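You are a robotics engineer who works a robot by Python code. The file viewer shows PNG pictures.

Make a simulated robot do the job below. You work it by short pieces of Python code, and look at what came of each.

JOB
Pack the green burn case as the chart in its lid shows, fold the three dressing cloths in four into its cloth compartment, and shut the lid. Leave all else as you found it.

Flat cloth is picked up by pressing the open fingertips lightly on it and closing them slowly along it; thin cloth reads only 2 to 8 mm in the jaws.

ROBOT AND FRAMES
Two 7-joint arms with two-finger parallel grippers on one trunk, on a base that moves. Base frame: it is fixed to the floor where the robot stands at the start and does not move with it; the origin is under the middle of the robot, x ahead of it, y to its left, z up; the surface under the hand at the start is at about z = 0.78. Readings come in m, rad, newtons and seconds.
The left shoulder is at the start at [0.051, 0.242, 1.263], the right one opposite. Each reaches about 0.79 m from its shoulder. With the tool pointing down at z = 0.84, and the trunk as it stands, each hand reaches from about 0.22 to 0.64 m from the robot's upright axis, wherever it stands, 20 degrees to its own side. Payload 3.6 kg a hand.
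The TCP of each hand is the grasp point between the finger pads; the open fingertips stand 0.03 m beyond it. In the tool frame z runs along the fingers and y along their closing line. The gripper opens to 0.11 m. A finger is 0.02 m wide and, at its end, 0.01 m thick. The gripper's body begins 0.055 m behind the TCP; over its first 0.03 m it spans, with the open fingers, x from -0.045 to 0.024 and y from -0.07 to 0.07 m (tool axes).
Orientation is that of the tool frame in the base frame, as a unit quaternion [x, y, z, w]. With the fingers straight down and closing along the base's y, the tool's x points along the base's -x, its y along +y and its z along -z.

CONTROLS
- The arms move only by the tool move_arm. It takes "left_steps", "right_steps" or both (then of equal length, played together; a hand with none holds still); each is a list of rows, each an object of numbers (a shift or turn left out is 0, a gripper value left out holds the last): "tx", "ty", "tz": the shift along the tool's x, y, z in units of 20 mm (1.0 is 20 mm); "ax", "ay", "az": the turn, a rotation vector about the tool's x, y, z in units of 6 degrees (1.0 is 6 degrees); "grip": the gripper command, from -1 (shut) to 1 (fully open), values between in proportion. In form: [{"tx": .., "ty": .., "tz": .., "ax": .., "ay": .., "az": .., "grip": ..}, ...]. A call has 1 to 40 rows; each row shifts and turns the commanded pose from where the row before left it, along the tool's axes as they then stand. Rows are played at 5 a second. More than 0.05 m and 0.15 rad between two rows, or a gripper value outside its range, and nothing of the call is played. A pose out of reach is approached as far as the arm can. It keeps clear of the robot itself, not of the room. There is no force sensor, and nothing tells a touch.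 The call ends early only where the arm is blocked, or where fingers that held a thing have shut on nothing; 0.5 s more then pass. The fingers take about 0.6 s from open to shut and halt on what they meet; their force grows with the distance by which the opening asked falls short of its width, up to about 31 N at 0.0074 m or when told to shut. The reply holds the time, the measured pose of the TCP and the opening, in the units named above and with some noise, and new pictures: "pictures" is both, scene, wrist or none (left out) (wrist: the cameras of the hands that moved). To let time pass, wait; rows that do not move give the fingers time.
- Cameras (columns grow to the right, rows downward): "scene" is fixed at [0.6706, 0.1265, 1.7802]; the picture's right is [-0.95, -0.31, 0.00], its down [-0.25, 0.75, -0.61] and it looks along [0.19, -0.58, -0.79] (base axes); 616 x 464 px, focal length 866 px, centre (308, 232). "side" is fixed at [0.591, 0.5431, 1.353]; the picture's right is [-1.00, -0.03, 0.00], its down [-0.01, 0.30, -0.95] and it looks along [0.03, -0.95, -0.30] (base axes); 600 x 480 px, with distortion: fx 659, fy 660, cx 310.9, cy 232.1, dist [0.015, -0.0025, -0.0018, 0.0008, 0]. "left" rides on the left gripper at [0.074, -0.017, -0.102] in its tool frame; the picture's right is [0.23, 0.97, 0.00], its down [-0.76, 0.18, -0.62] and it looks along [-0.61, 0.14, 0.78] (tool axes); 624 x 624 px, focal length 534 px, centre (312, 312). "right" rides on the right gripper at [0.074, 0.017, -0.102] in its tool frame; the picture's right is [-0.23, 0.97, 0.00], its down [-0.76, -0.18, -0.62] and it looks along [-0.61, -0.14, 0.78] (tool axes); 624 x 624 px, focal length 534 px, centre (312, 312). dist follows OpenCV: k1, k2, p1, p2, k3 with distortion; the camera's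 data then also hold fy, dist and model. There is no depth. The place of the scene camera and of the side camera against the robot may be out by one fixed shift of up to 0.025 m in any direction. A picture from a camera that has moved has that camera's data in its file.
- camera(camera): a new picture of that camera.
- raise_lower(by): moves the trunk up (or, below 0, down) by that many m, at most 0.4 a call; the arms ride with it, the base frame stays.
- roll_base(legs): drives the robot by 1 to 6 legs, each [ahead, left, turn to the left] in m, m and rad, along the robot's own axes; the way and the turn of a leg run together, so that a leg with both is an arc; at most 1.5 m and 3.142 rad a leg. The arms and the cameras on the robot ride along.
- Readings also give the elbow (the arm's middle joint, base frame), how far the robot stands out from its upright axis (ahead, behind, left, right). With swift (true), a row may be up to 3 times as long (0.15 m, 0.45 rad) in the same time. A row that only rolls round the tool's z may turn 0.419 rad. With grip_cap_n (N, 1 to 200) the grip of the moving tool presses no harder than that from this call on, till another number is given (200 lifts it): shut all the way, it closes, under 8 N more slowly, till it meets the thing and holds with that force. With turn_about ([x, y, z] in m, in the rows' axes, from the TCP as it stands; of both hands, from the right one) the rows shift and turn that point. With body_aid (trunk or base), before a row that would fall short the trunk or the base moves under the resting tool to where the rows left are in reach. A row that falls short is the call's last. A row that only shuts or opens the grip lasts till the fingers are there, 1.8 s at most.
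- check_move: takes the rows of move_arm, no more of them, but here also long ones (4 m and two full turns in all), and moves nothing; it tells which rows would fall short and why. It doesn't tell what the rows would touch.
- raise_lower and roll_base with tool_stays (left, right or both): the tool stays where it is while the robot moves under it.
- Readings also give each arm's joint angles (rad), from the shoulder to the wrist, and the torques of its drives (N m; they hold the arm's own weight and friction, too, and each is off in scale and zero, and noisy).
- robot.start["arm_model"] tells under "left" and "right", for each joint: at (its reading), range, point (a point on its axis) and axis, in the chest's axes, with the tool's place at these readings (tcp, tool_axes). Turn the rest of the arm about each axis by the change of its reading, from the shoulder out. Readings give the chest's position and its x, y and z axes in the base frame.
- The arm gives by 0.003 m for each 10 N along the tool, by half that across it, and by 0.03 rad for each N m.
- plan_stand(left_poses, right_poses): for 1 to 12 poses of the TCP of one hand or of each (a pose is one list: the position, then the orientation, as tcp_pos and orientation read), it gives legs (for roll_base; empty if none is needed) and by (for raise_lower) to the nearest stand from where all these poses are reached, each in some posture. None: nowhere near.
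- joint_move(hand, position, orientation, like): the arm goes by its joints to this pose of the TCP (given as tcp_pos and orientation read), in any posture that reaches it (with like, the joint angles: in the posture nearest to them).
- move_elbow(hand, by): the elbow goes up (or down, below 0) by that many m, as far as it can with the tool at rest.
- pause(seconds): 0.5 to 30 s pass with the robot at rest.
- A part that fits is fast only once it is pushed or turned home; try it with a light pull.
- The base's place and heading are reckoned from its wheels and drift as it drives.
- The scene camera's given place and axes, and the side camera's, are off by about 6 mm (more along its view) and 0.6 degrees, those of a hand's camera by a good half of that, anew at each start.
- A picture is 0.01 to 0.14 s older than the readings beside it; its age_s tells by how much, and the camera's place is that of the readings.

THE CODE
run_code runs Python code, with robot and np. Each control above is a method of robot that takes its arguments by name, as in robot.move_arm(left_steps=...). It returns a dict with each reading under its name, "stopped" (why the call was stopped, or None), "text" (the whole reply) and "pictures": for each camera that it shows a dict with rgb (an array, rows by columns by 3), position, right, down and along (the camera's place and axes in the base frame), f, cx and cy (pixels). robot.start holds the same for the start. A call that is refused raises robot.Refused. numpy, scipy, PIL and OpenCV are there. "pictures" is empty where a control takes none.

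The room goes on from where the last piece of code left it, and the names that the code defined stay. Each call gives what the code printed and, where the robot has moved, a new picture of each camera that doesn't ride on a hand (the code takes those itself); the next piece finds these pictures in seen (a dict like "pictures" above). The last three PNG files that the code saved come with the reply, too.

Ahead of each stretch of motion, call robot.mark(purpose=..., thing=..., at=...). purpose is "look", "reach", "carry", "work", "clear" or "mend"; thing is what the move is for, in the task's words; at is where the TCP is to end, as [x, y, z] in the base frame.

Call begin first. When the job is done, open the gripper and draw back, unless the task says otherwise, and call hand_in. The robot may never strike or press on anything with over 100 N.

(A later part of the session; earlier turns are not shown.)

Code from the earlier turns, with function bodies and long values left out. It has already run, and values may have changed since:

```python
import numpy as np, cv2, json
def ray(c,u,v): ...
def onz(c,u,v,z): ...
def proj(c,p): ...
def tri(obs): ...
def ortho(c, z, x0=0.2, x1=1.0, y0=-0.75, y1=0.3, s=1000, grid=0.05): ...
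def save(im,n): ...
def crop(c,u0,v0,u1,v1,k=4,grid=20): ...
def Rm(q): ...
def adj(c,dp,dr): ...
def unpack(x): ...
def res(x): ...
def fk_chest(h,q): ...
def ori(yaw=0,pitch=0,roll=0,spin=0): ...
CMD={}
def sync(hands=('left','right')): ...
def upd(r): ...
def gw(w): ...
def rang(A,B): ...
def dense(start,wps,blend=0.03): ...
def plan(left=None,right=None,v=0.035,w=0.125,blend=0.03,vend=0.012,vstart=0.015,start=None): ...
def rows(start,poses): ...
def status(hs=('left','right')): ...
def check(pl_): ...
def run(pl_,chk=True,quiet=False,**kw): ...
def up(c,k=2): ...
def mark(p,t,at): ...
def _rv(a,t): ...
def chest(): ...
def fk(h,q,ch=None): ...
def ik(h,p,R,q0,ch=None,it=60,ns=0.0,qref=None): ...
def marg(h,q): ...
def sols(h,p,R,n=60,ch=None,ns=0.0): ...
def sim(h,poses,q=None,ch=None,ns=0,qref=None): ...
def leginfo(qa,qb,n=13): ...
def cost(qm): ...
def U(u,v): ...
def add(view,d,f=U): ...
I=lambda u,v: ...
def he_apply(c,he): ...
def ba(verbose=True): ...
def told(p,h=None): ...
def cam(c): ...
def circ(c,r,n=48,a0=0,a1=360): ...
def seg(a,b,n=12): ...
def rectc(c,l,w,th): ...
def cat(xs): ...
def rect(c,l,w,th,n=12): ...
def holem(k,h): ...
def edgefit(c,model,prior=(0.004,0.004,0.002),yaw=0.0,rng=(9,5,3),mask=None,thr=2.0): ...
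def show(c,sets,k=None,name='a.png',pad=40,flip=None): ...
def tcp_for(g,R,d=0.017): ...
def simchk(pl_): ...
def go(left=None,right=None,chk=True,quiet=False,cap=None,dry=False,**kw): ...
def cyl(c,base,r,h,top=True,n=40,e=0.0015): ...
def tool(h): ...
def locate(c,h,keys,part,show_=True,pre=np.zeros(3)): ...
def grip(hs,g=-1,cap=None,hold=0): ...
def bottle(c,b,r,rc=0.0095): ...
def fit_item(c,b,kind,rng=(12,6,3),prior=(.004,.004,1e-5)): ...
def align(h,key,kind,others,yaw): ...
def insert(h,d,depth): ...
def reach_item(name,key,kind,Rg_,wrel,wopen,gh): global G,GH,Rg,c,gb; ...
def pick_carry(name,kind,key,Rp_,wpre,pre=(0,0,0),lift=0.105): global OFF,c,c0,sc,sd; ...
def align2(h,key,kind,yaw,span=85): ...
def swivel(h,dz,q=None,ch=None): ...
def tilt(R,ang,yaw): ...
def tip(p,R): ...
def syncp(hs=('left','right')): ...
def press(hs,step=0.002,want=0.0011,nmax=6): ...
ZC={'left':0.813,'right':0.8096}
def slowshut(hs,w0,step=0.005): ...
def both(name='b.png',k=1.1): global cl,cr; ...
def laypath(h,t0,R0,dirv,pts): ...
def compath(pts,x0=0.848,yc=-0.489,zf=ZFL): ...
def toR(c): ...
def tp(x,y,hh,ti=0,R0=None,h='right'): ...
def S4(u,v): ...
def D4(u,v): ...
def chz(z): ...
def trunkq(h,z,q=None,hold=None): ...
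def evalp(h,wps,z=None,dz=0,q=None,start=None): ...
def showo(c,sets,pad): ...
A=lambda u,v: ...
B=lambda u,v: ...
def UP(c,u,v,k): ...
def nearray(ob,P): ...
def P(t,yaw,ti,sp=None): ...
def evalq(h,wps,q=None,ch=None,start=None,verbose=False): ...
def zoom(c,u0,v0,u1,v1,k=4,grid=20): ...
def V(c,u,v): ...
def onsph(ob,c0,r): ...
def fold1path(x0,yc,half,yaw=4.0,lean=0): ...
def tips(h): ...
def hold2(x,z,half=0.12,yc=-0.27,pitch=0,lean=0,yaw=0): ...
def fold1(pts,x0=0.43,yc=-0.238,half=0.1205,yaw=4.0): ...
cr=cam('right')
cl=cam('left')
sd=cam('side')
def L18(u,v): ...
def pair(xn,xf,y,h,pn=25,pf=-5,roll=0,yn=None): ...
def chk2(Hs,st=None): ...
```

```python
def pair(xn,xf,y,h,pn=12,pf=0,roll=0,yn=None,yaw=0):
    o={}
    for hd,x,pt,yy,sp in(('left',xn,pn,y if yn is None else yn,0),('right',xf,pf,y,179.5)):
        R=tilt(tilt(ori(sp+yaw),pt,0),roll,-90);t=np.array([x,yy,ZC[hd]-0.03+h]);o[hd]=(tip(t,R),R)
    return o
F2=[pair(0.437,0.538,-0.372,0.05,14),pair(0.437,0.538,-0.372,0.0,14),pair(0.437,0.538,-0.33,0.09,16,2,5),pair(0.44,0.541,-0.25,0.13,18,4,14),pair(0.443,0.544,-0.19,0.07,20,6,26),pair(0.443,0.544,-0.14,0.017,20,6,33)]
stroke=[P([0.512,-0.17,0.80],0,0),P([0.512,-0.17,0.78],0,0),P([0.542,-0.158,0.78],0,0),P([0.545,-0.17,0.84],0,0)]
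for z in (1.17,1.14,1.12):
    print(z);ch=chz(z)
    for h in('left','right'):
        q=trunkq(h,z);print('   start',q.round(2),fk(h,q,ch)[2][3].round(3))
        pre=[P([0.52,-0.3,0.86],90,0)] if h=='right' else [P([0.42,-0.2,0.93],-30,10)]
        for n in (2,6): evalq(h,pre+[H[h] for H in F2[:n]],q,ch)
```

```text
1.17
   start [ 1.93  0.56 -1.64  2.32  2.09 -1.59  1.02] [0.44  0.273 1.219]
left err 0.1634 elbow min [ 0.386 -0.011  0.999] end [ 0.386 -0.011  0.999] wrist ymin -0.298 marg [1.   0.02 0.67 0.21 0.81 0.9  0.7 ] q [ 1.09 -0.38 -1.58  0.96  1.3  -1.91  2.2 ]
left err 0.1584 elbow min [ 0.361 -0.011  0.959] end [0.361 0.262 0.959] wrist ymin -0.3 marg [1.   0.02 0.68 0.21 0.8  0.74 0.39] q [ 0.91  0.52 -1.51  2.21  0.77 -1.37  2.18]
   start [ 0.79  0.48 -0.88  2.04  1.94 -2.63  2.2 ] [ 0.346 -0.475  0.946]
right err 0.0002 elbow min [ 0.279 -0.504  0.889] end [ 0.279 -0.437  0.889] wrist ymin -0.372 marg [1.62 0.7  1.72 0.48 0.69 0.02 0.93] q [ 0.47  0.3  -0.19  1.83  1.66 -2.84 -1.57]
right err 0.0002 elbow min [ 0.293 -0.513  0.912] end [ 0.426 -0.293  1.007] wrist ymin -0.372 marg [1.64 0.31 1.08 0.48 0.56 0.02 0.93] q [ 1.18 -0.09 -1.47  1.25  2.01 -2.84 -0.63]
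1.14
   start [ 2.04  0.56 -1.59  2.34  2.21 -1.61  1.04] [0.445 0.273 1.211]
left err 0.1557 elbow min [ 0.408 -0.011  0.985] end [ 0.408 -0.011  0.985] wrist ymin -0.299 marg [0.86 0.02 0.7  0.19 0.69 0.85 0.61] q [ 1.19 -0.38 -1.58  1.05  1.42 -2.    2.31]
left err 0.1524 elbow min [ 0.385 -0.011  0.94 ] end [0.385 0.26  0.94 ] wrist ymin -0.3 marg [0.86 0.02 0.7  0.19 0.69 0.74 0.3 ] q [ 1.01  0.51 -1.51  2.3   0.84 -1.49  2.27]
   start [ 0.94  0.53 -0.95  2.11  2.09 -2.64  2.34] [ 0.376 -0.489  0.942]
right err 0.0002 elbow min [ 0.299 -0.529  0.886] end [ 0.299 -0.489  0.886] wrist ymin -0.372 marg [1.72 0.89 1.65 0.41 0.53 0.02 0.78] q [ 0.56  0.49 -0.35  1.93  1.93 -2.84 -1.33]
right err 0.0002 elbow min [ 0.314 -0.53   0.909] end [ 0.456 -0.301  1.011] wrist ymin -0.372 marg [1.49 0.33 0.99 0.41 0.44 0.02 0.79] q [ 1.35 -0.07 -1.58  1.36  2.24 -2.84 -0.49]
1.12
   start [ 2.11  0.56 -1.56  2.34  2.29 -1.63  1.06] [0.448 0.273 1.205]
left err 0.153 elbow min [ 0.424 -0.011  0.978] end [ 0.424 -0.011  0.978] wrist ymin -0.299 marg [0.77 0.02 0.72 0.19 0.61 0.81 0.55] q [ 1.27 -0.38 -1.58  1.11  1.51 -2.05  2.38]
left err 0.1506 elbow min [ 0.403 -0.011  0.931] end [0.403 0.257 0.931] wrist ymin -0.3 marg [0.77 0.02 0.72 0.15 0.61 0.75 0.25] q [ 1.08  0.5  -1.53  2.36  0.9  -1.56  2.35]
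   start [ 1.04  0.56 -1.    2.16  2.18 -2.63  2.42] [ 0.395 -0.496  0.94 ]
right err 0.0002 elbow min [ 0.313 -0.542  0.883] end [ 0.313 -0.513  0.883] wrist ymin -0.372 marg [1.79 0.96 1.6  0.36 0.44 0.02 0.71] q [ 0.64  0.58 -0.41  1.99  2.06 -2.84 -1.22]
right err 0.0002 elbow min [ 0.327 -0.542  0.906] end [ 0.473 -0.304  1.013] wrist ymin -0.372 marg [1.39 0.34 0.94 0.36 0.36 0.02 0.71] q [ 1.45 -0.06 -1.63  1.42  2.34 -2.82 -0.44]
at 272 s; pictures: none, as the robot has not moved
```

```python
Rq=ori(-1)
a0=np.array([0.510,-0.172,0.8100]);a1=a0+[0.028,0.014,0]
mark('mend','white dressing cloth',a1)
Wr=[(a0+[-0.003,-0.01,0.035],Rq,gw(0.016)),(a0,Rq),(a1,Rq),(a1+[0,-0.004,0.05],Rq)]
go(right=Wr,v=[0.03,0.015,0.008,0.025],blend=0.004)
cr=cam('right');cl=cam('left');sd=cam('side');save(np.hstack([zoom(cl,100,200,574,624,1.8,0),zoom(cr,50,200,574,624,1.8,0)]),'a.png')
save(np.hstack([ortho(sd,0.791,0.35,0.65,-0.45,-0.05,1500),ortho(cl,0.789,0.35,0.65,-0.45,-0.05,1500),ortho(cr,0.785,0.35,0.65,-0.45,-0.05,1500)]),'d.png')
```

```text
sim right n 12 err 0.0002 elbow ymin -0.414 zmin 1.033 wrist ymin -0.229 margin [1.64 0.43 1.7  0.96 1.68 0.79 1.54] q [ 0.65  0.06 -0.81  1.27  1.12 -2.02  1.43]
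right tcp [0.5362, -0.1631, 0.8614] err [-1.8 -1.1  1.4] rot 0.2 w 0.0163 elbow [0.3141, -0.3479, 1.0519] q [0.639, 0.059, -0.803, 1.283, 1.127, -2.046, 1.442]
t 275.0 chest [0.1078, -0.1084, 1.3045] [0.998, -0.0018, -0.0632] base [0.0853, -0.108, -0.004] out [0.5, 0.33, 0.44, 0.31]
at 275 s; pictures: scene, side, a.png, d.png
```

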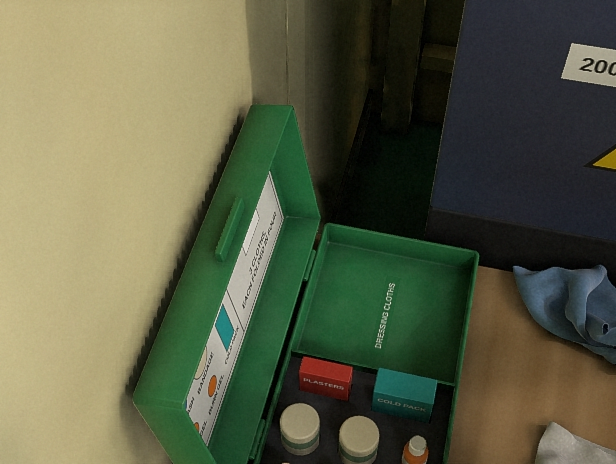

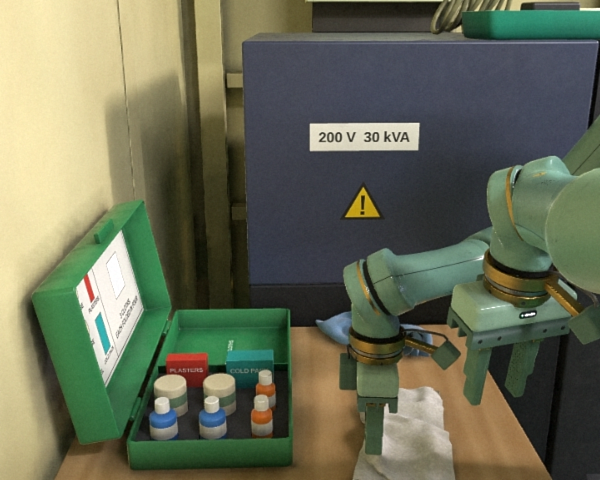

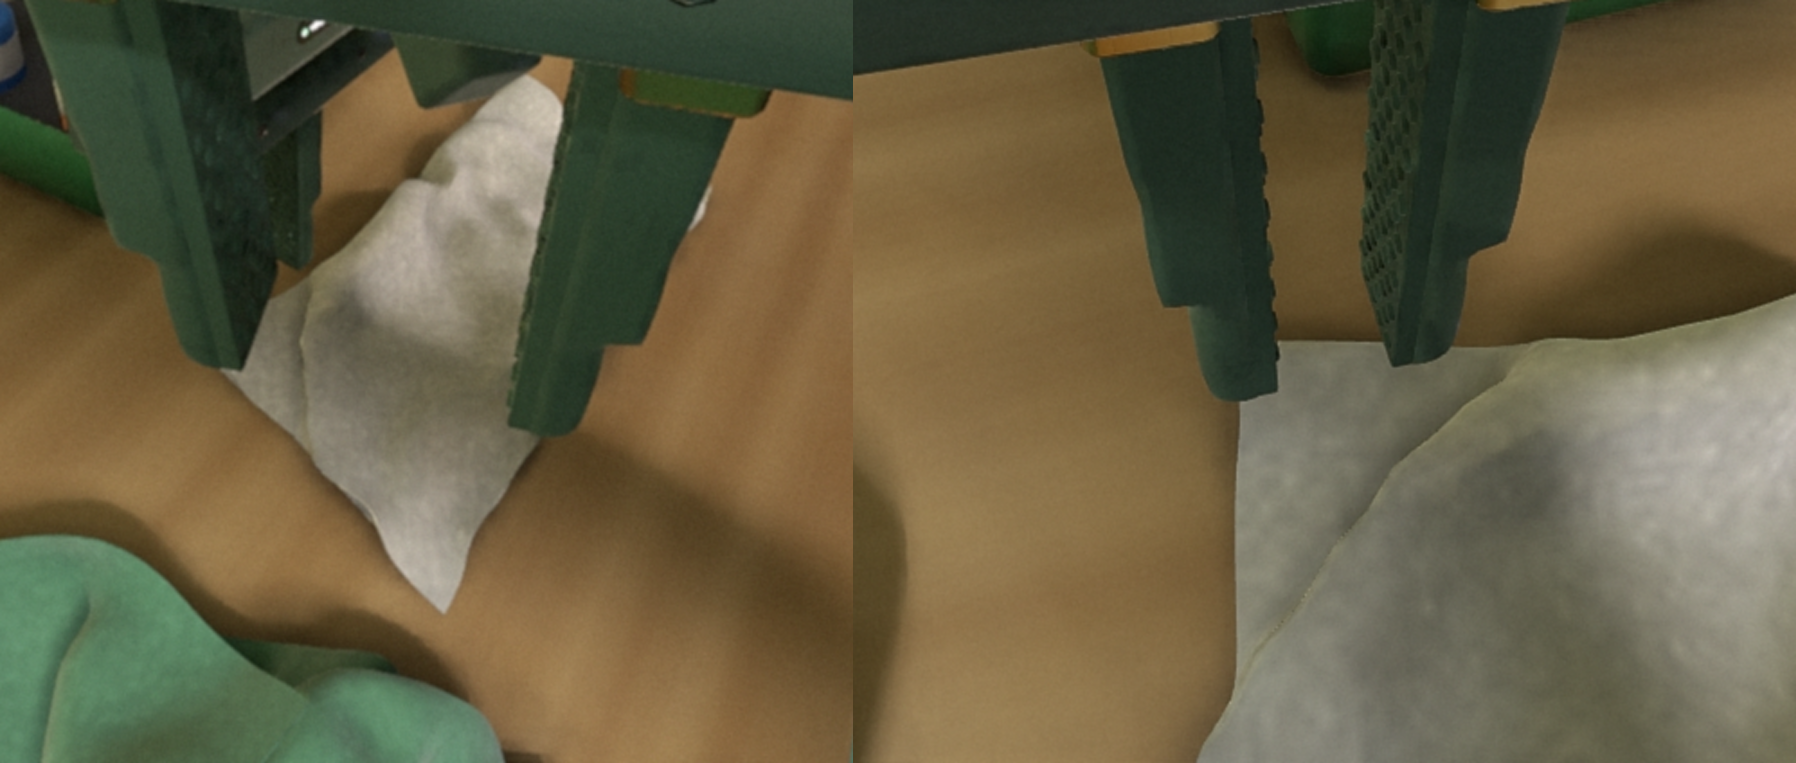

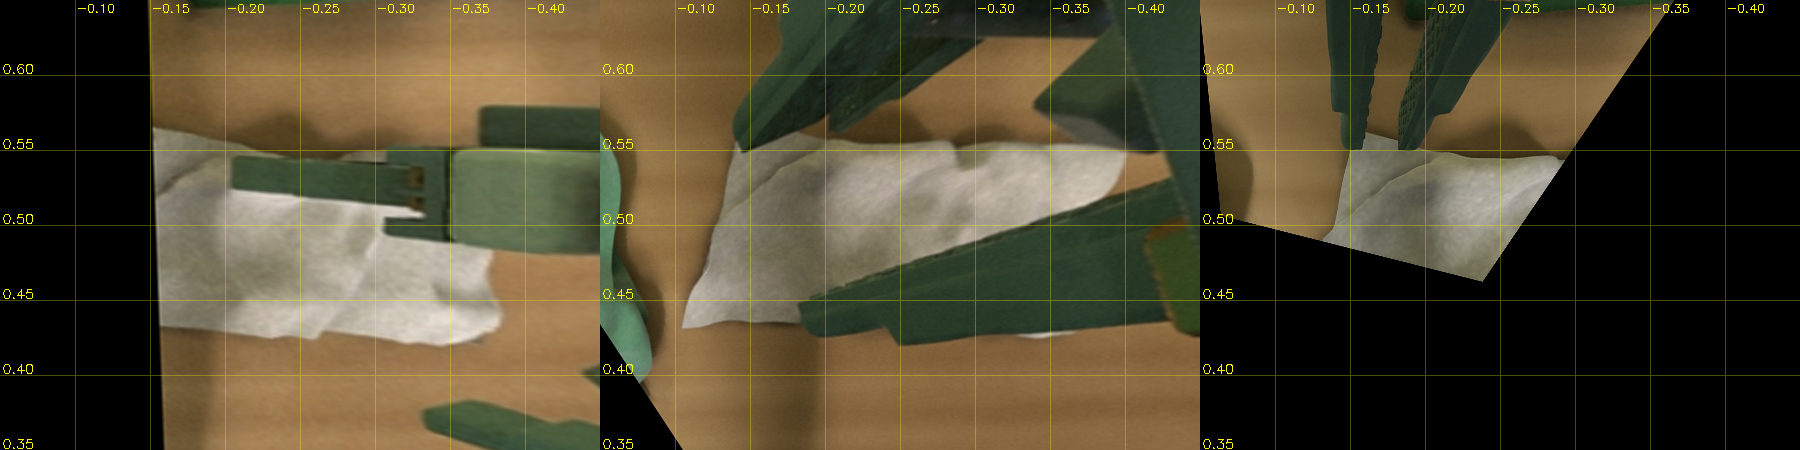

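```python
Rq=tilt(ori(-10),2,-100);t0=np.array([0.484,-0.1425,0.8096]);
mark('reach','white dressing cloth',t0)
go(right=[(t0+[0.004,0,0.035],Rq,gw(0.046)),(t0+[0,0,0.008],Rq)],left=[P([0.43,-0.01,0.98],-70,12),P([0.43,0.015,0.98],-70,15)],v=0.025)
cr=cam('right');cl=cam('left');save(np.hstack([zoom(cl,100,200,574,624,1.8,0),zoom(cr,50,200,574,624,1.8,0)]),'a.png')
```

```text
sim left n 5 err 0.0002 elbow ymin 0.278 zmin 1.255 wrist ymin -0.004 margin [1.47 0.97 0.76 0.26 1.22 1.42 2.17] q [ 1.45  0.84 -1.78  2.25  1.56 -1.33  0.64]
 sim right n 5 err 0.0002 elbow ymin -0.345 zmin 1.031 wrist ymin -0.156 margin [1.67 0.44 1.69 1.15 1.75 0.77 1.32] q [ 0.51  0.03 -0.87  1.31  0.99 -1.97  1.64]
left tcp [0.4263, 0.0226, 1.0097] err [-1.   0.3  0.7] rot 0.3 w 0.0395 elbow [0.3529, 0.346, 1.256] q [1.452, 0.838, -1.782, 2.262, 1.559, -1.333, 0.646]
right tcp [0.4826, -0.1433, 0.8186] err [-1.4 -0.8  1. ] rot 0.4 w 0.0445 elbow [0.2778, -0.339, 1.029] q [0.506, 0.035, -0.86, 1.321, 0.995, -1.993, 1.646]
t 276.4 chest [0.1079, -0.1083, 1.3045] [0.998, -0.0019, -0.0633] base [0.0854, -0.108, -0.004] out [0.45, 0.33, 0.52, 0.31]
at 276 s; pictures: scene, side, a.png
```

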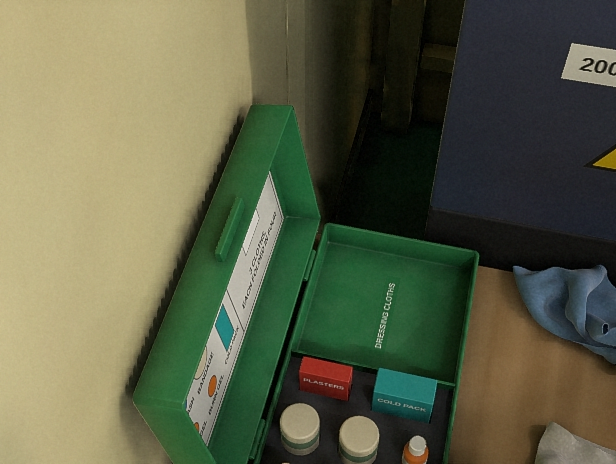

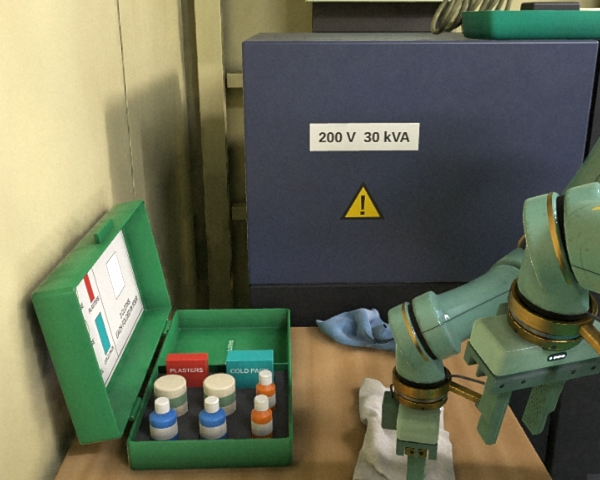

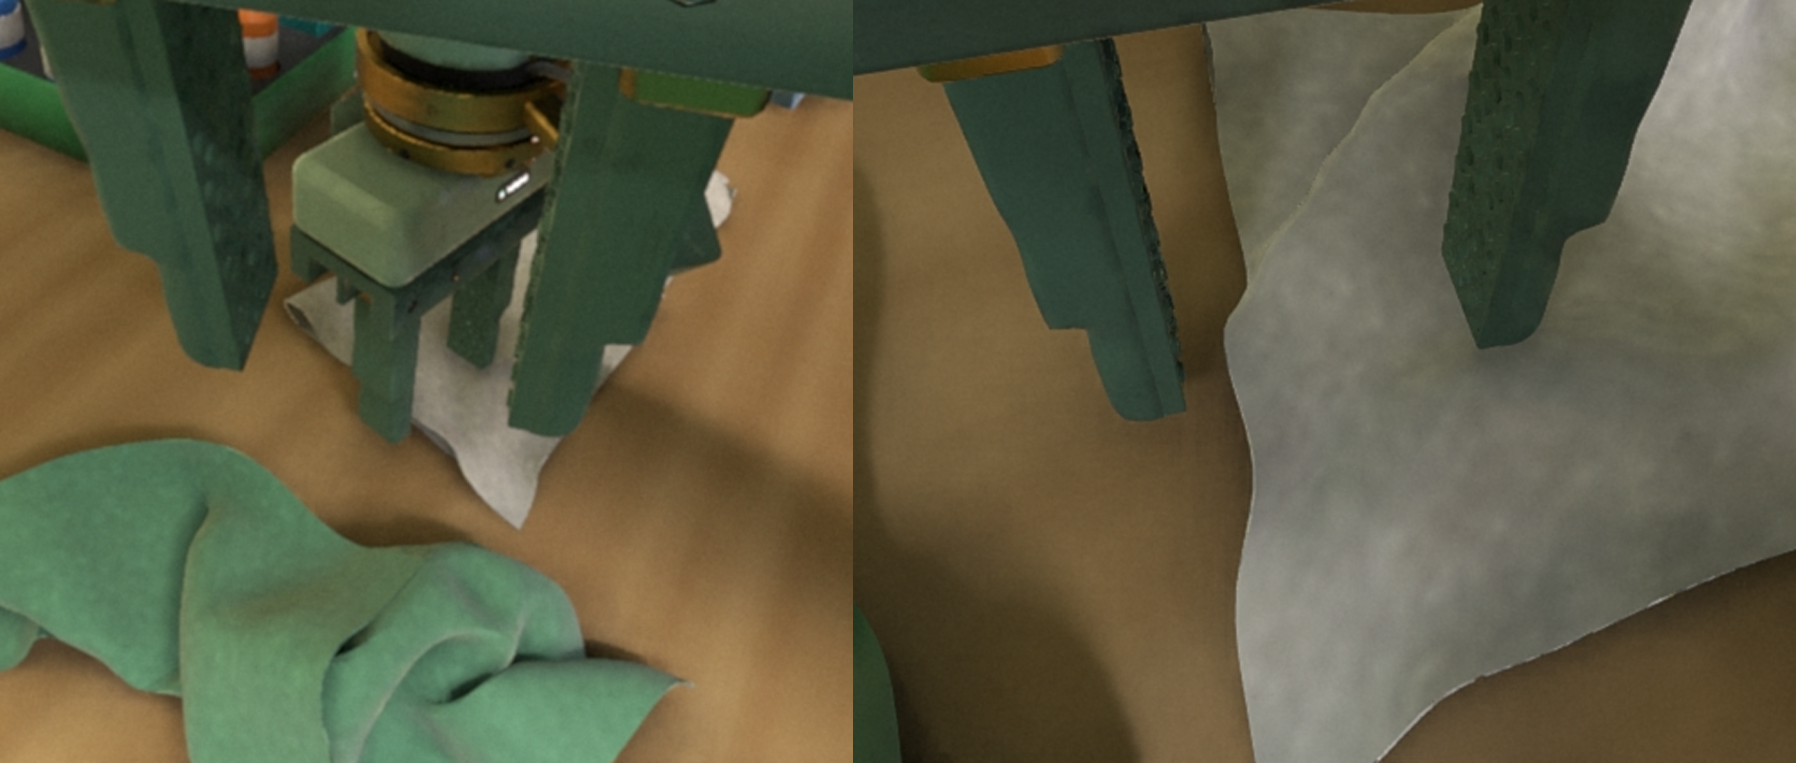

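```python
go(right=[(t0+[0,0,-0.0003],Rq)],v=0.01,vend=0.004,quiet=True);status(['right'])
slowshut(['right'],0.046,step=0.005)
mark('work','white dressing cloth',[0.484,-0.365,0.83])
go(right=[(t0+[0,-0.008,0.06],ori(-8))],v=0.02)
cr=cam('right');cl=cam('left');save(np.hstack([zoom(cl,100,200,574,624,1.8,0),zoom(cr,50,200,574,624,1.8,0)]),'a.png')
sd=cam('side');save(crop(sd,340,340,500,480,k=5),'c.png')
```

```text
sim right n 2 err 0.0 elbow ymin -0.338 zmin 1.03 wrist ymin -0.136 margin [1.66 0.43 1.69 1.22 1.89 0.91 1.38] q [ 0.51  0.03 -0.88  1.28  0.97 -1.93  1.61]
right tcp [0.4823, -0.1434, 0.8104] err [-1.7 -0.9  1.1] rot 0.4 w 0.0445 elbow [0.2779, -0.3381, 1.0292] q [0.508, 0.033, -0.869, 1.293, 0.976, -1.951, 1.623]
t 277.1 chest [0.1078, -0.1082, 1.3045] [0.998, -0.0018, -0.0632] base [0.0853, -0.108, -0.004] out [0.45, 0.33, 0.52, 0.31]
shut [0.0019] None 280.0
 sim right n 4 err 0.0 elbow ymin -0.349 zmin 1.028 wrist ymin -0.15 margin [1.65 0.44 1.71 1.   1.72 0.64 1.28] q [ 0.49  0.06 -0.79  1.51  1.14 -2.22  1.73]
right tcp [0.4829, -0.1507, 0.8712] err [-1.1 -0.2  1.6] rot 0.2 w 0.0019 elbow [0.277, -0.353, 1.029] q [0.501, 0.075, -0.805, 1.525, 1.157, -2.222, 1.745]
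t 281.4 chest [0.1076, -0.108, 1.3049] [0.998, -0.0018, -0.063] base [0.0853, -0.108, -0.004] out [0.45, 0.33, 0.52, 0.31]
at 281 s; pictures: scene, side, a.png, c.png
```

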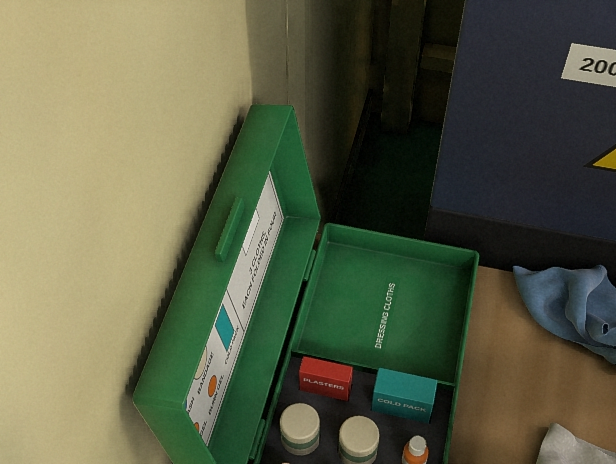

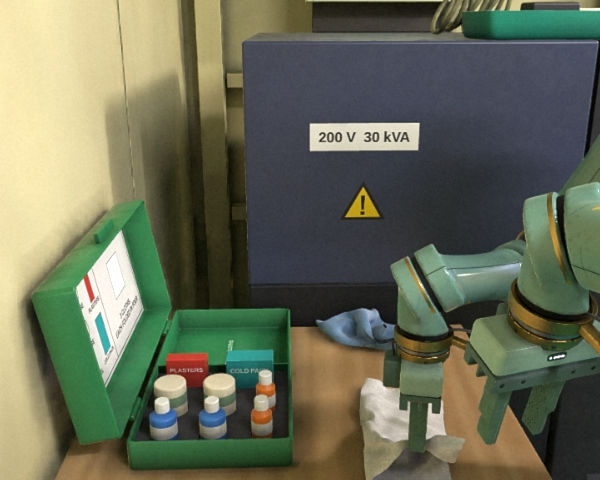

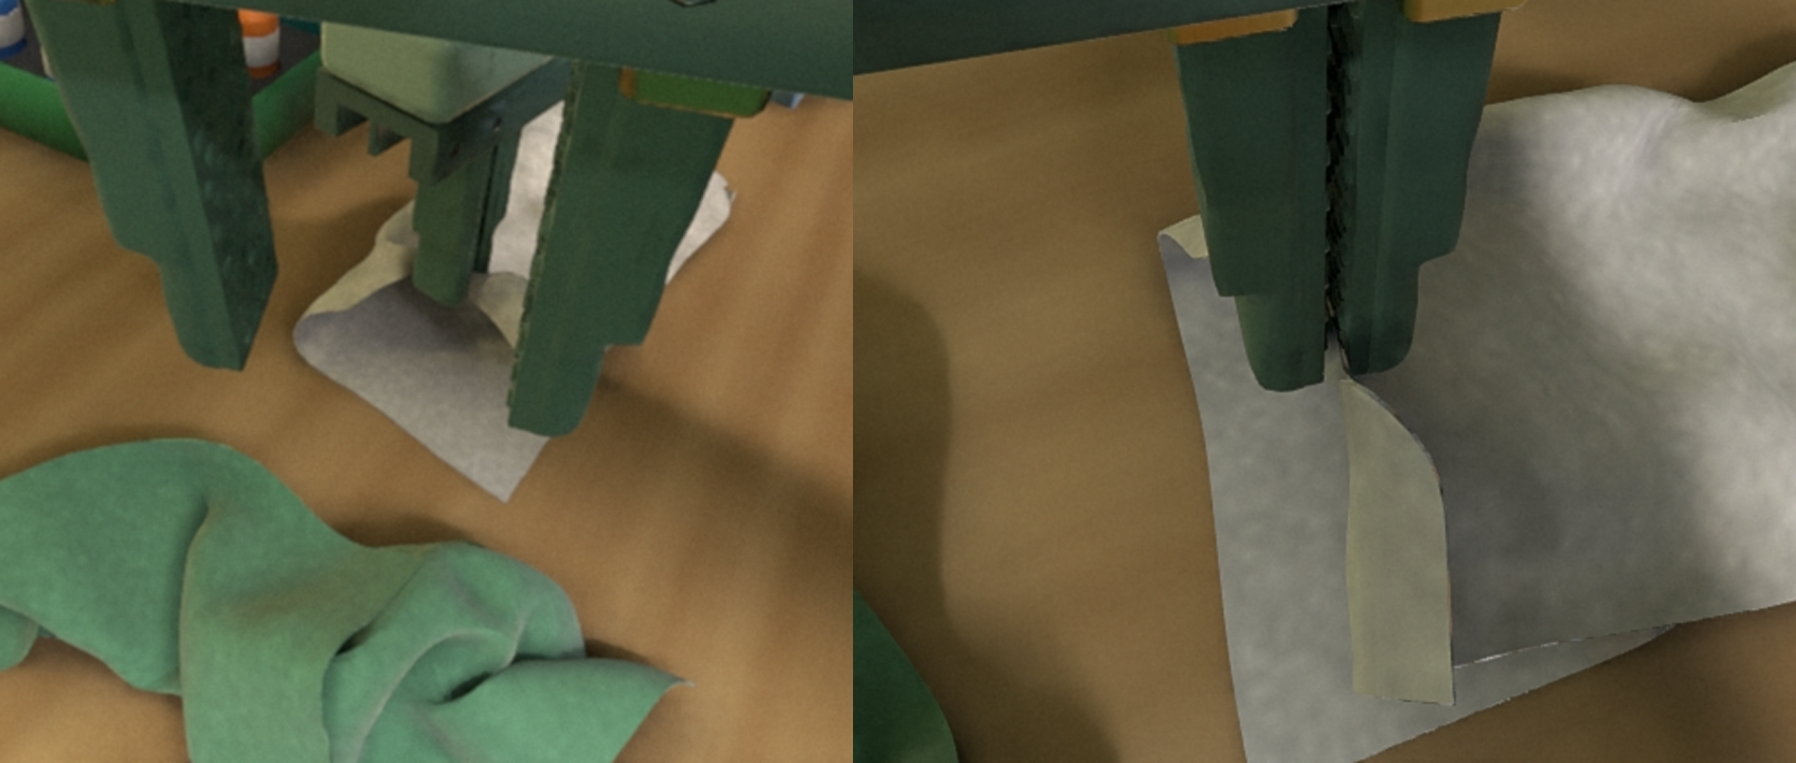

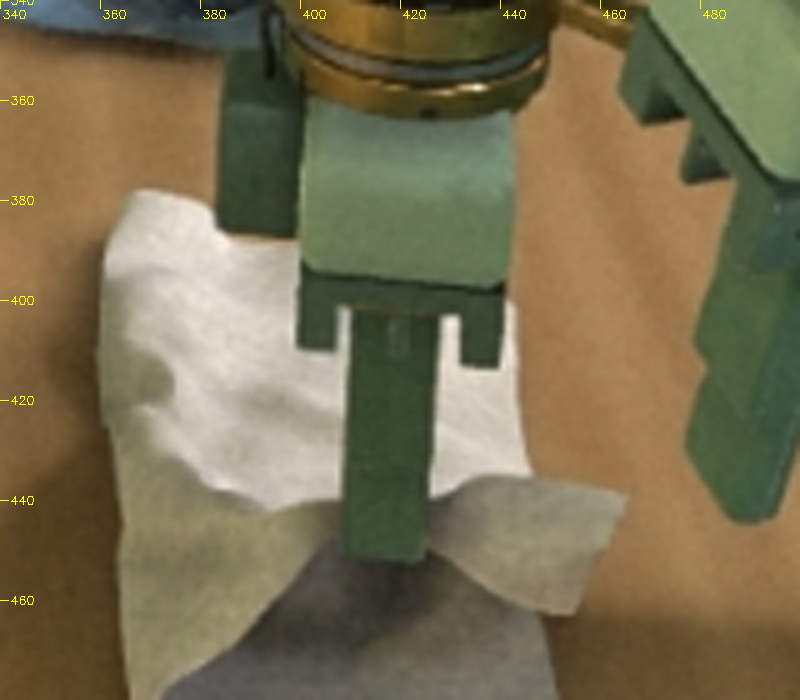

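```python
def R18(u,v): return V(cr,50+(u-853)/1.8,200+v/1.8)
for uv in ((1175,310),(1200,410),(1215,550),(1247,760),(1345,760),(1670,627)): print(uv,onz(*R18(*uv),0.781).round(3))
def L18(u,v): return V(cl,100+u/1.8,200+v/1.8)
print(onz(*L18(507,501),0.785).round(3),onz(*L18(400,410),0.785).round(3))
print(tips('right'))
```

```text
(1175, 310) [ 0.533 -0.134  0.781]
(1200, 410) [ 0.507 -0.132  0.781]
(1215, 550) [ 0.477 -0.126  0.781]
(1247, 760) [ 0.44  -0.12   0.781]
(1345, 760) [ 0.434 -0.136  0.781]
(1670, 627) [ 0.432 -0.201  0.781]
[ 0.442 -0.112  0.785] [ 0.498 -0.126  0.785]
[ 0.483  -0.1508  0.8412]
at 281 s; pictures: none, as the robot has not moved
```

```python
Rq=tilt(ori(-8),2.5,-98);t0=np.array([0.4845,-0.144,0.8096])
mark('mend','white dressing cloth',t0)
go(right=[(t0+[0,0,0.012],Rq),(t0+[0,0,0.006],Rq,gw(0.047)),(t0+[0,0,-0.0028],Rq)],v=[0.025,0.01,0.005],vend=0.004,blend=0.003)
cr=cam('right');a=zoom(cr,50,200,574,624,1.7,0)
slowshut(['right'],0.047,step=0.005);status(['right'])
cr=cam('right');save(np.hstack([a,zoom(cr,50,200,574,624,1.7,0)]),'a.png')
```

```text
sim right n 6 err 0.0001 elbow ymin -0.35 zmin 1.03 wrist ymin -0.146 margin [1.66 0.44 1.67 1.05 1.76 0.72 1.3 ] q [ 0.53  0.04 -0.9   1.26  0.97 -1.92  1.58]
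right tcp [0.483, -0.1447, 0.8094] err [-1.5 -0.7  2.6] rot 0.3 w 0.0467 elbow [0.2811, -0.3391, 1.0311] q [0.518, 0.037, -0.887, 1.278, 0.983, -1.944, 1.592]
t 282.9 chest [0.107, -0.1082, 1.3049] [0.998, -0.0019, -0.0625] base [0.0853, -0.108, -0.004] out [0.46, 0.33, 0.52, 0.31]
shut [0.003] None 291.1
right tcp [0.483, -0.1446, 0.8095] err [-1.5 -0.6  2.7] rot 0.3 w 0.003 elbow [0.2798, -0.3399, 1.0309] q [0.517, 0.038, -0.89, 1.285, 0.976, -1.943, 1.592]
t 291.1 chest [0.1073, -0.1079, 1.3049] [0.998, -0.0018, -0.0628] base [0.0853, -0.108, -0.004] out [0.45, 0.33, 0.52, 0.31]
at 291 s; pictures: scene, side, a.png
```

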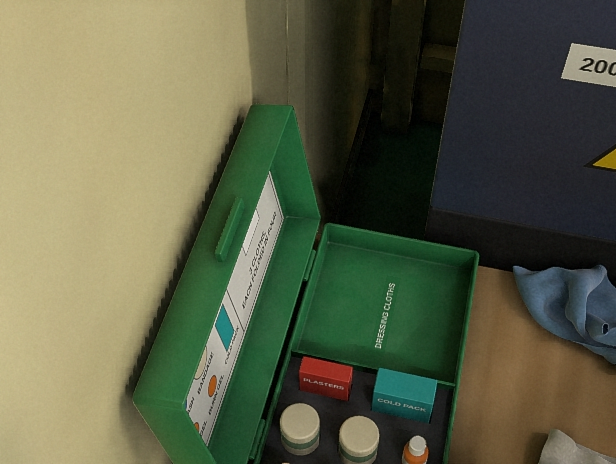

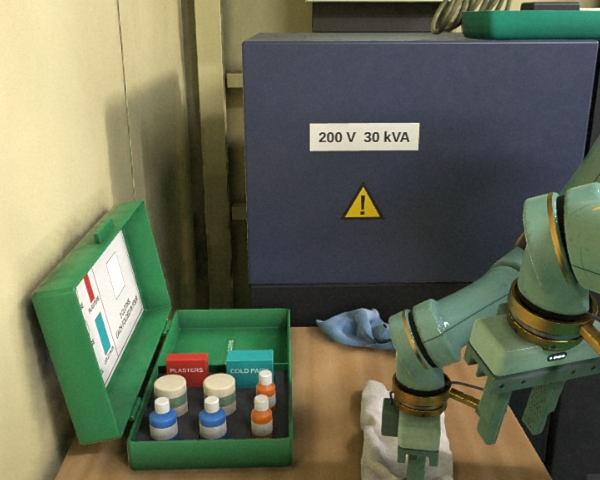

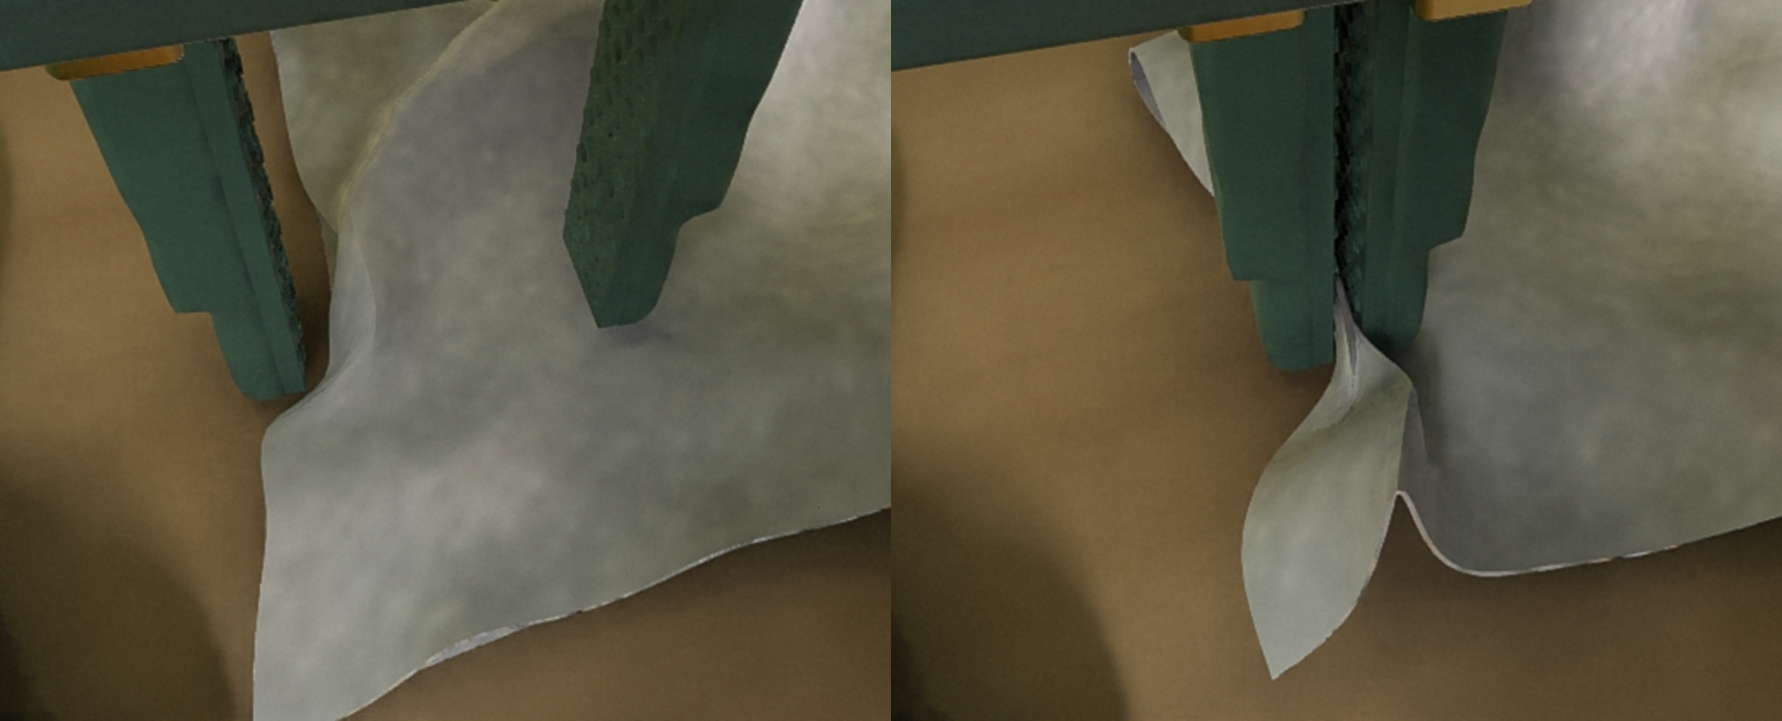

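```python
mark('work','white dressing cloth',[0.484,-0.365,0.83])
go(right=[(t0+[0,0.0,0.05],ori(-7)),(t0+[0,-0.025,0.12],ori(-4))],v=0.022)
cr=cam('right');cl=cam('left');save(np.hstack([zoom(cl,100,200,574,624,1.8,0),zoom(cr,50,200,574,624,1.8,0)]),'a.png')
sd=cam('side');save(crop(sd,340,340,500,480,k=5),'c.png')
```

```text
sim right n 7 err 0.0 elbow ymin -0.359 zmin 1.03 wrist ymin -0.169 margin [1.66 0.45 1.69 0.82 1.42 0.28 1.08] q [ 0.52  0.09 -0.72  1.69  1.44 -2.58  1.92]
right tcp [0.4834, -0.1693, 0.9311] err [-1.1 -0.3  1.5] rot 0.4 w 0.0027 elbow [0.2909, -0.3689, 1.0379] q [0.55, 0.124, -0.768, 1.702, 1.478, -2.56, 1.957]
t 293.1 chest [0.1072, -0.108, 1.305] [0.998, -0.0018, -0.0626] base [0.0853, -0.108, -0.004] out [0.45, 0.33, 0.52, 0.32]
at 293 s; pictures: scene, side, a.png, c.png
```

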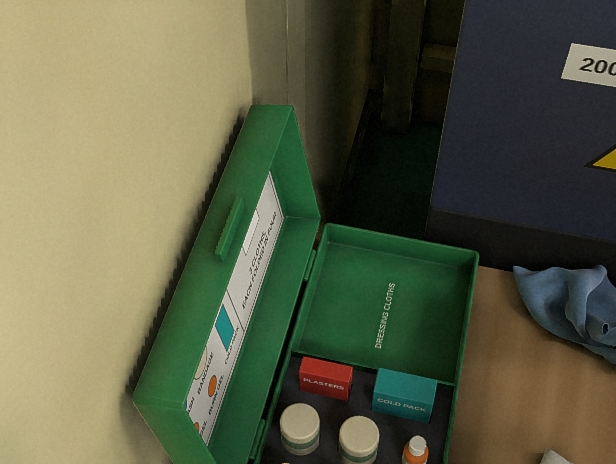

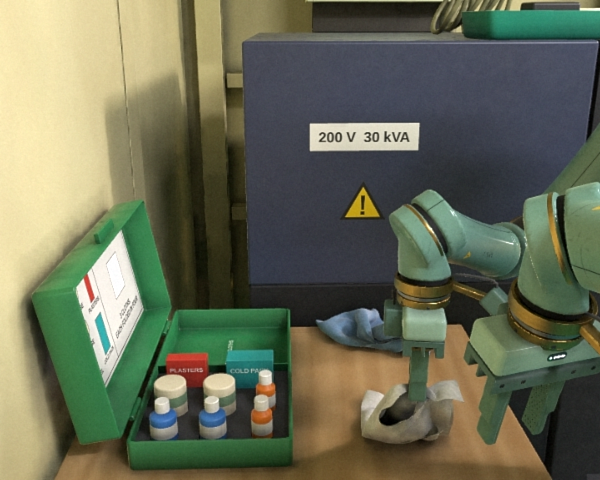

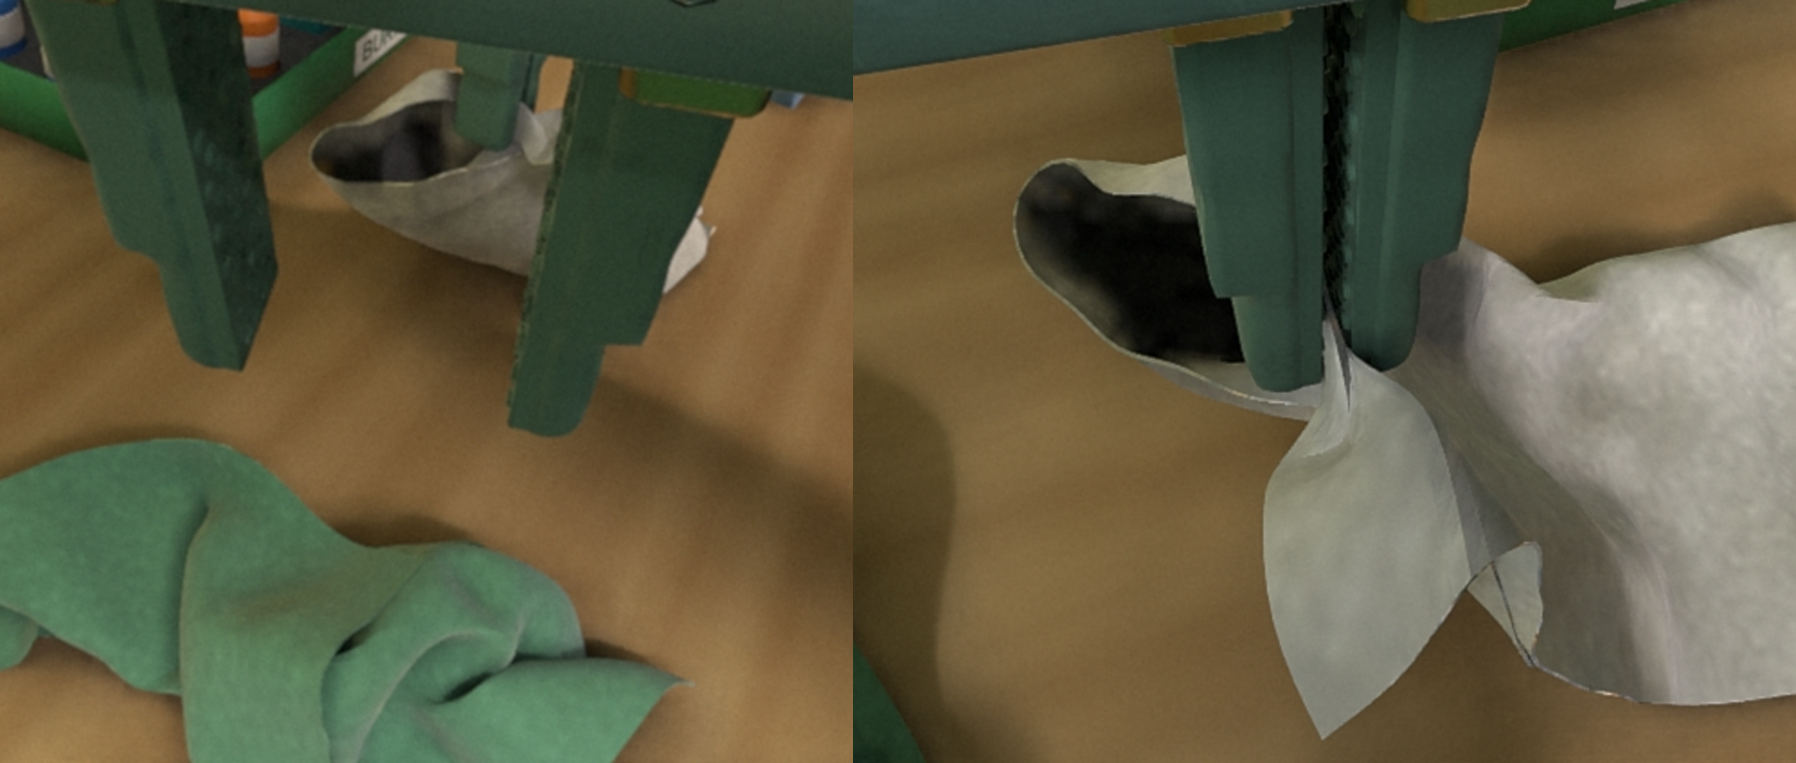

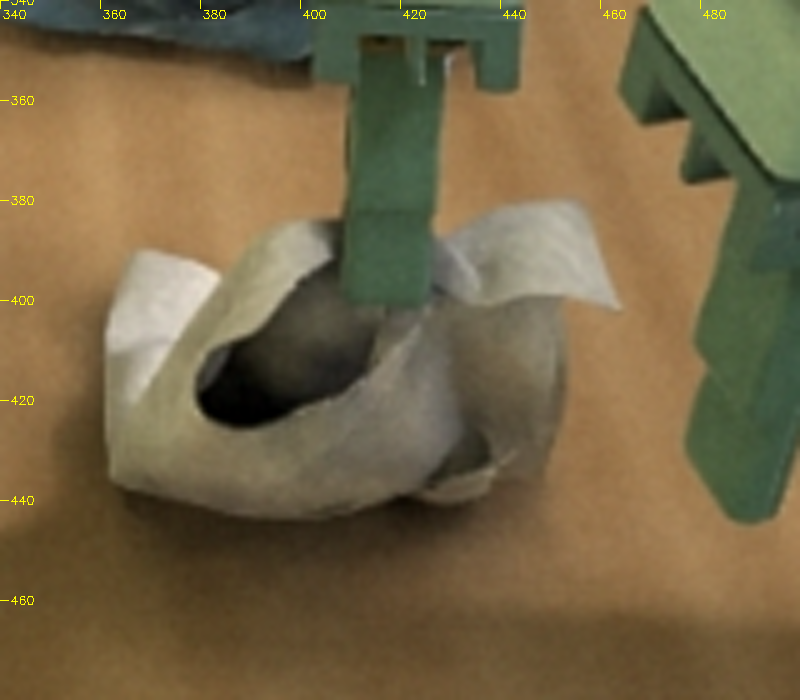

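```python
Rb=tilt(ori(-4),12,-94)
mark('mend','white dressing cloth',[0.484,-0.125,0.825])
go(right=[(t0+[0,0.005,0.07],ori(-4)),(t0+[0,0.022,0.014],Rb)],v=0.025,quiet=True)
grip('right',gw(0.025))
Wr=[(CMD['right'][0]-0.05*Rb[:,2],Rb),P([0.45,-0.25,0.89],45,0),P([0.44,-0.335,0.865],90,0)+(gw(0.032),)]
Wl=[P([0.43,0.0,0.97],-73,13),P([0.435,-0.04,0.94],-80,8),P([0.44,-0.095,0.87],-90,0)+(gw(0.032),)]
go(left=Wl,right=Wr)
cr=cam('right');cl=cam('left');save(np.hstack([zoom(cl,0,200,624,624,1.4,0) if 0 else up(cl,1.35),up(cr,1.35)]),'a.png')
sd=cam('side')
save(np.hstack([ortho(sd,0.791,0.35,0.65,-0.45,-0.05,1500),ortho(cl,0.789,0.35,0.65,-0.45,-0.05,1500),ortho(cr,0.785,0.35,0.65,-0.45,-0.05,1500)]),'d.png')
```

```text
sim right n 6 err 0.0 elbow ymin -0.361 zmin 1.033 wrist ymin -0.162 margin [1.68 0.31 1.61 0.86 1.49 0.39 1.14] q [ 0.6  -0.09 -0.96  1.14  0.99 -2.11  1.68]
grip [0.0247] t 295.6 None
 sim left n 16 err 0.0001 elbow ymin 0.174 zmin 1.196 wrist ymin -0.095 margin [1.52 0.62 0.67 0.27 1.25 1.4  2.36] q [ 1.31  0.22 -1.9   1.69  1.61 -1.46  0.44]
 sim right n 16 err 0.0 elbow ymin -0.513 zmin 1.03 wrist ymin -0.335 margin [1.46 0.3  1.62 0.55 1.36 0.37 1.19] q [ 0.31  0.6  -0.61  1.96  1.43 -2.21 -0.06]
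left tcp [0.4386, -0.0955, 0.9008] err [-1.4 -0.5  0.8] rot 0.2 w 0.0327 elbow [0.4189, 0.1741, 1.1959] q [1.309, 0.222, -1.897, 1.698, 1.607, -1.463, 0.45]
right tcp [0.4376, -0.3353, 0.8969] err [-2.4 -0.3  1.9] rot 0.4 w 0.0308 elbow [0.211, -0.51, 1.0478] q [0.293, 0.59, -0.59, 1.974, 1.442, -2.248, -0.044]
t 299.2 chest [0.1074, -0.1082, 1.3049] [0.998, -0.0017, -0.0628] base [0.0853, -0.108, -0.004] out [0.42, 0.33, 0.34, 0.48]
at 299 s; pictures: scene, side, a.png, d.png
```

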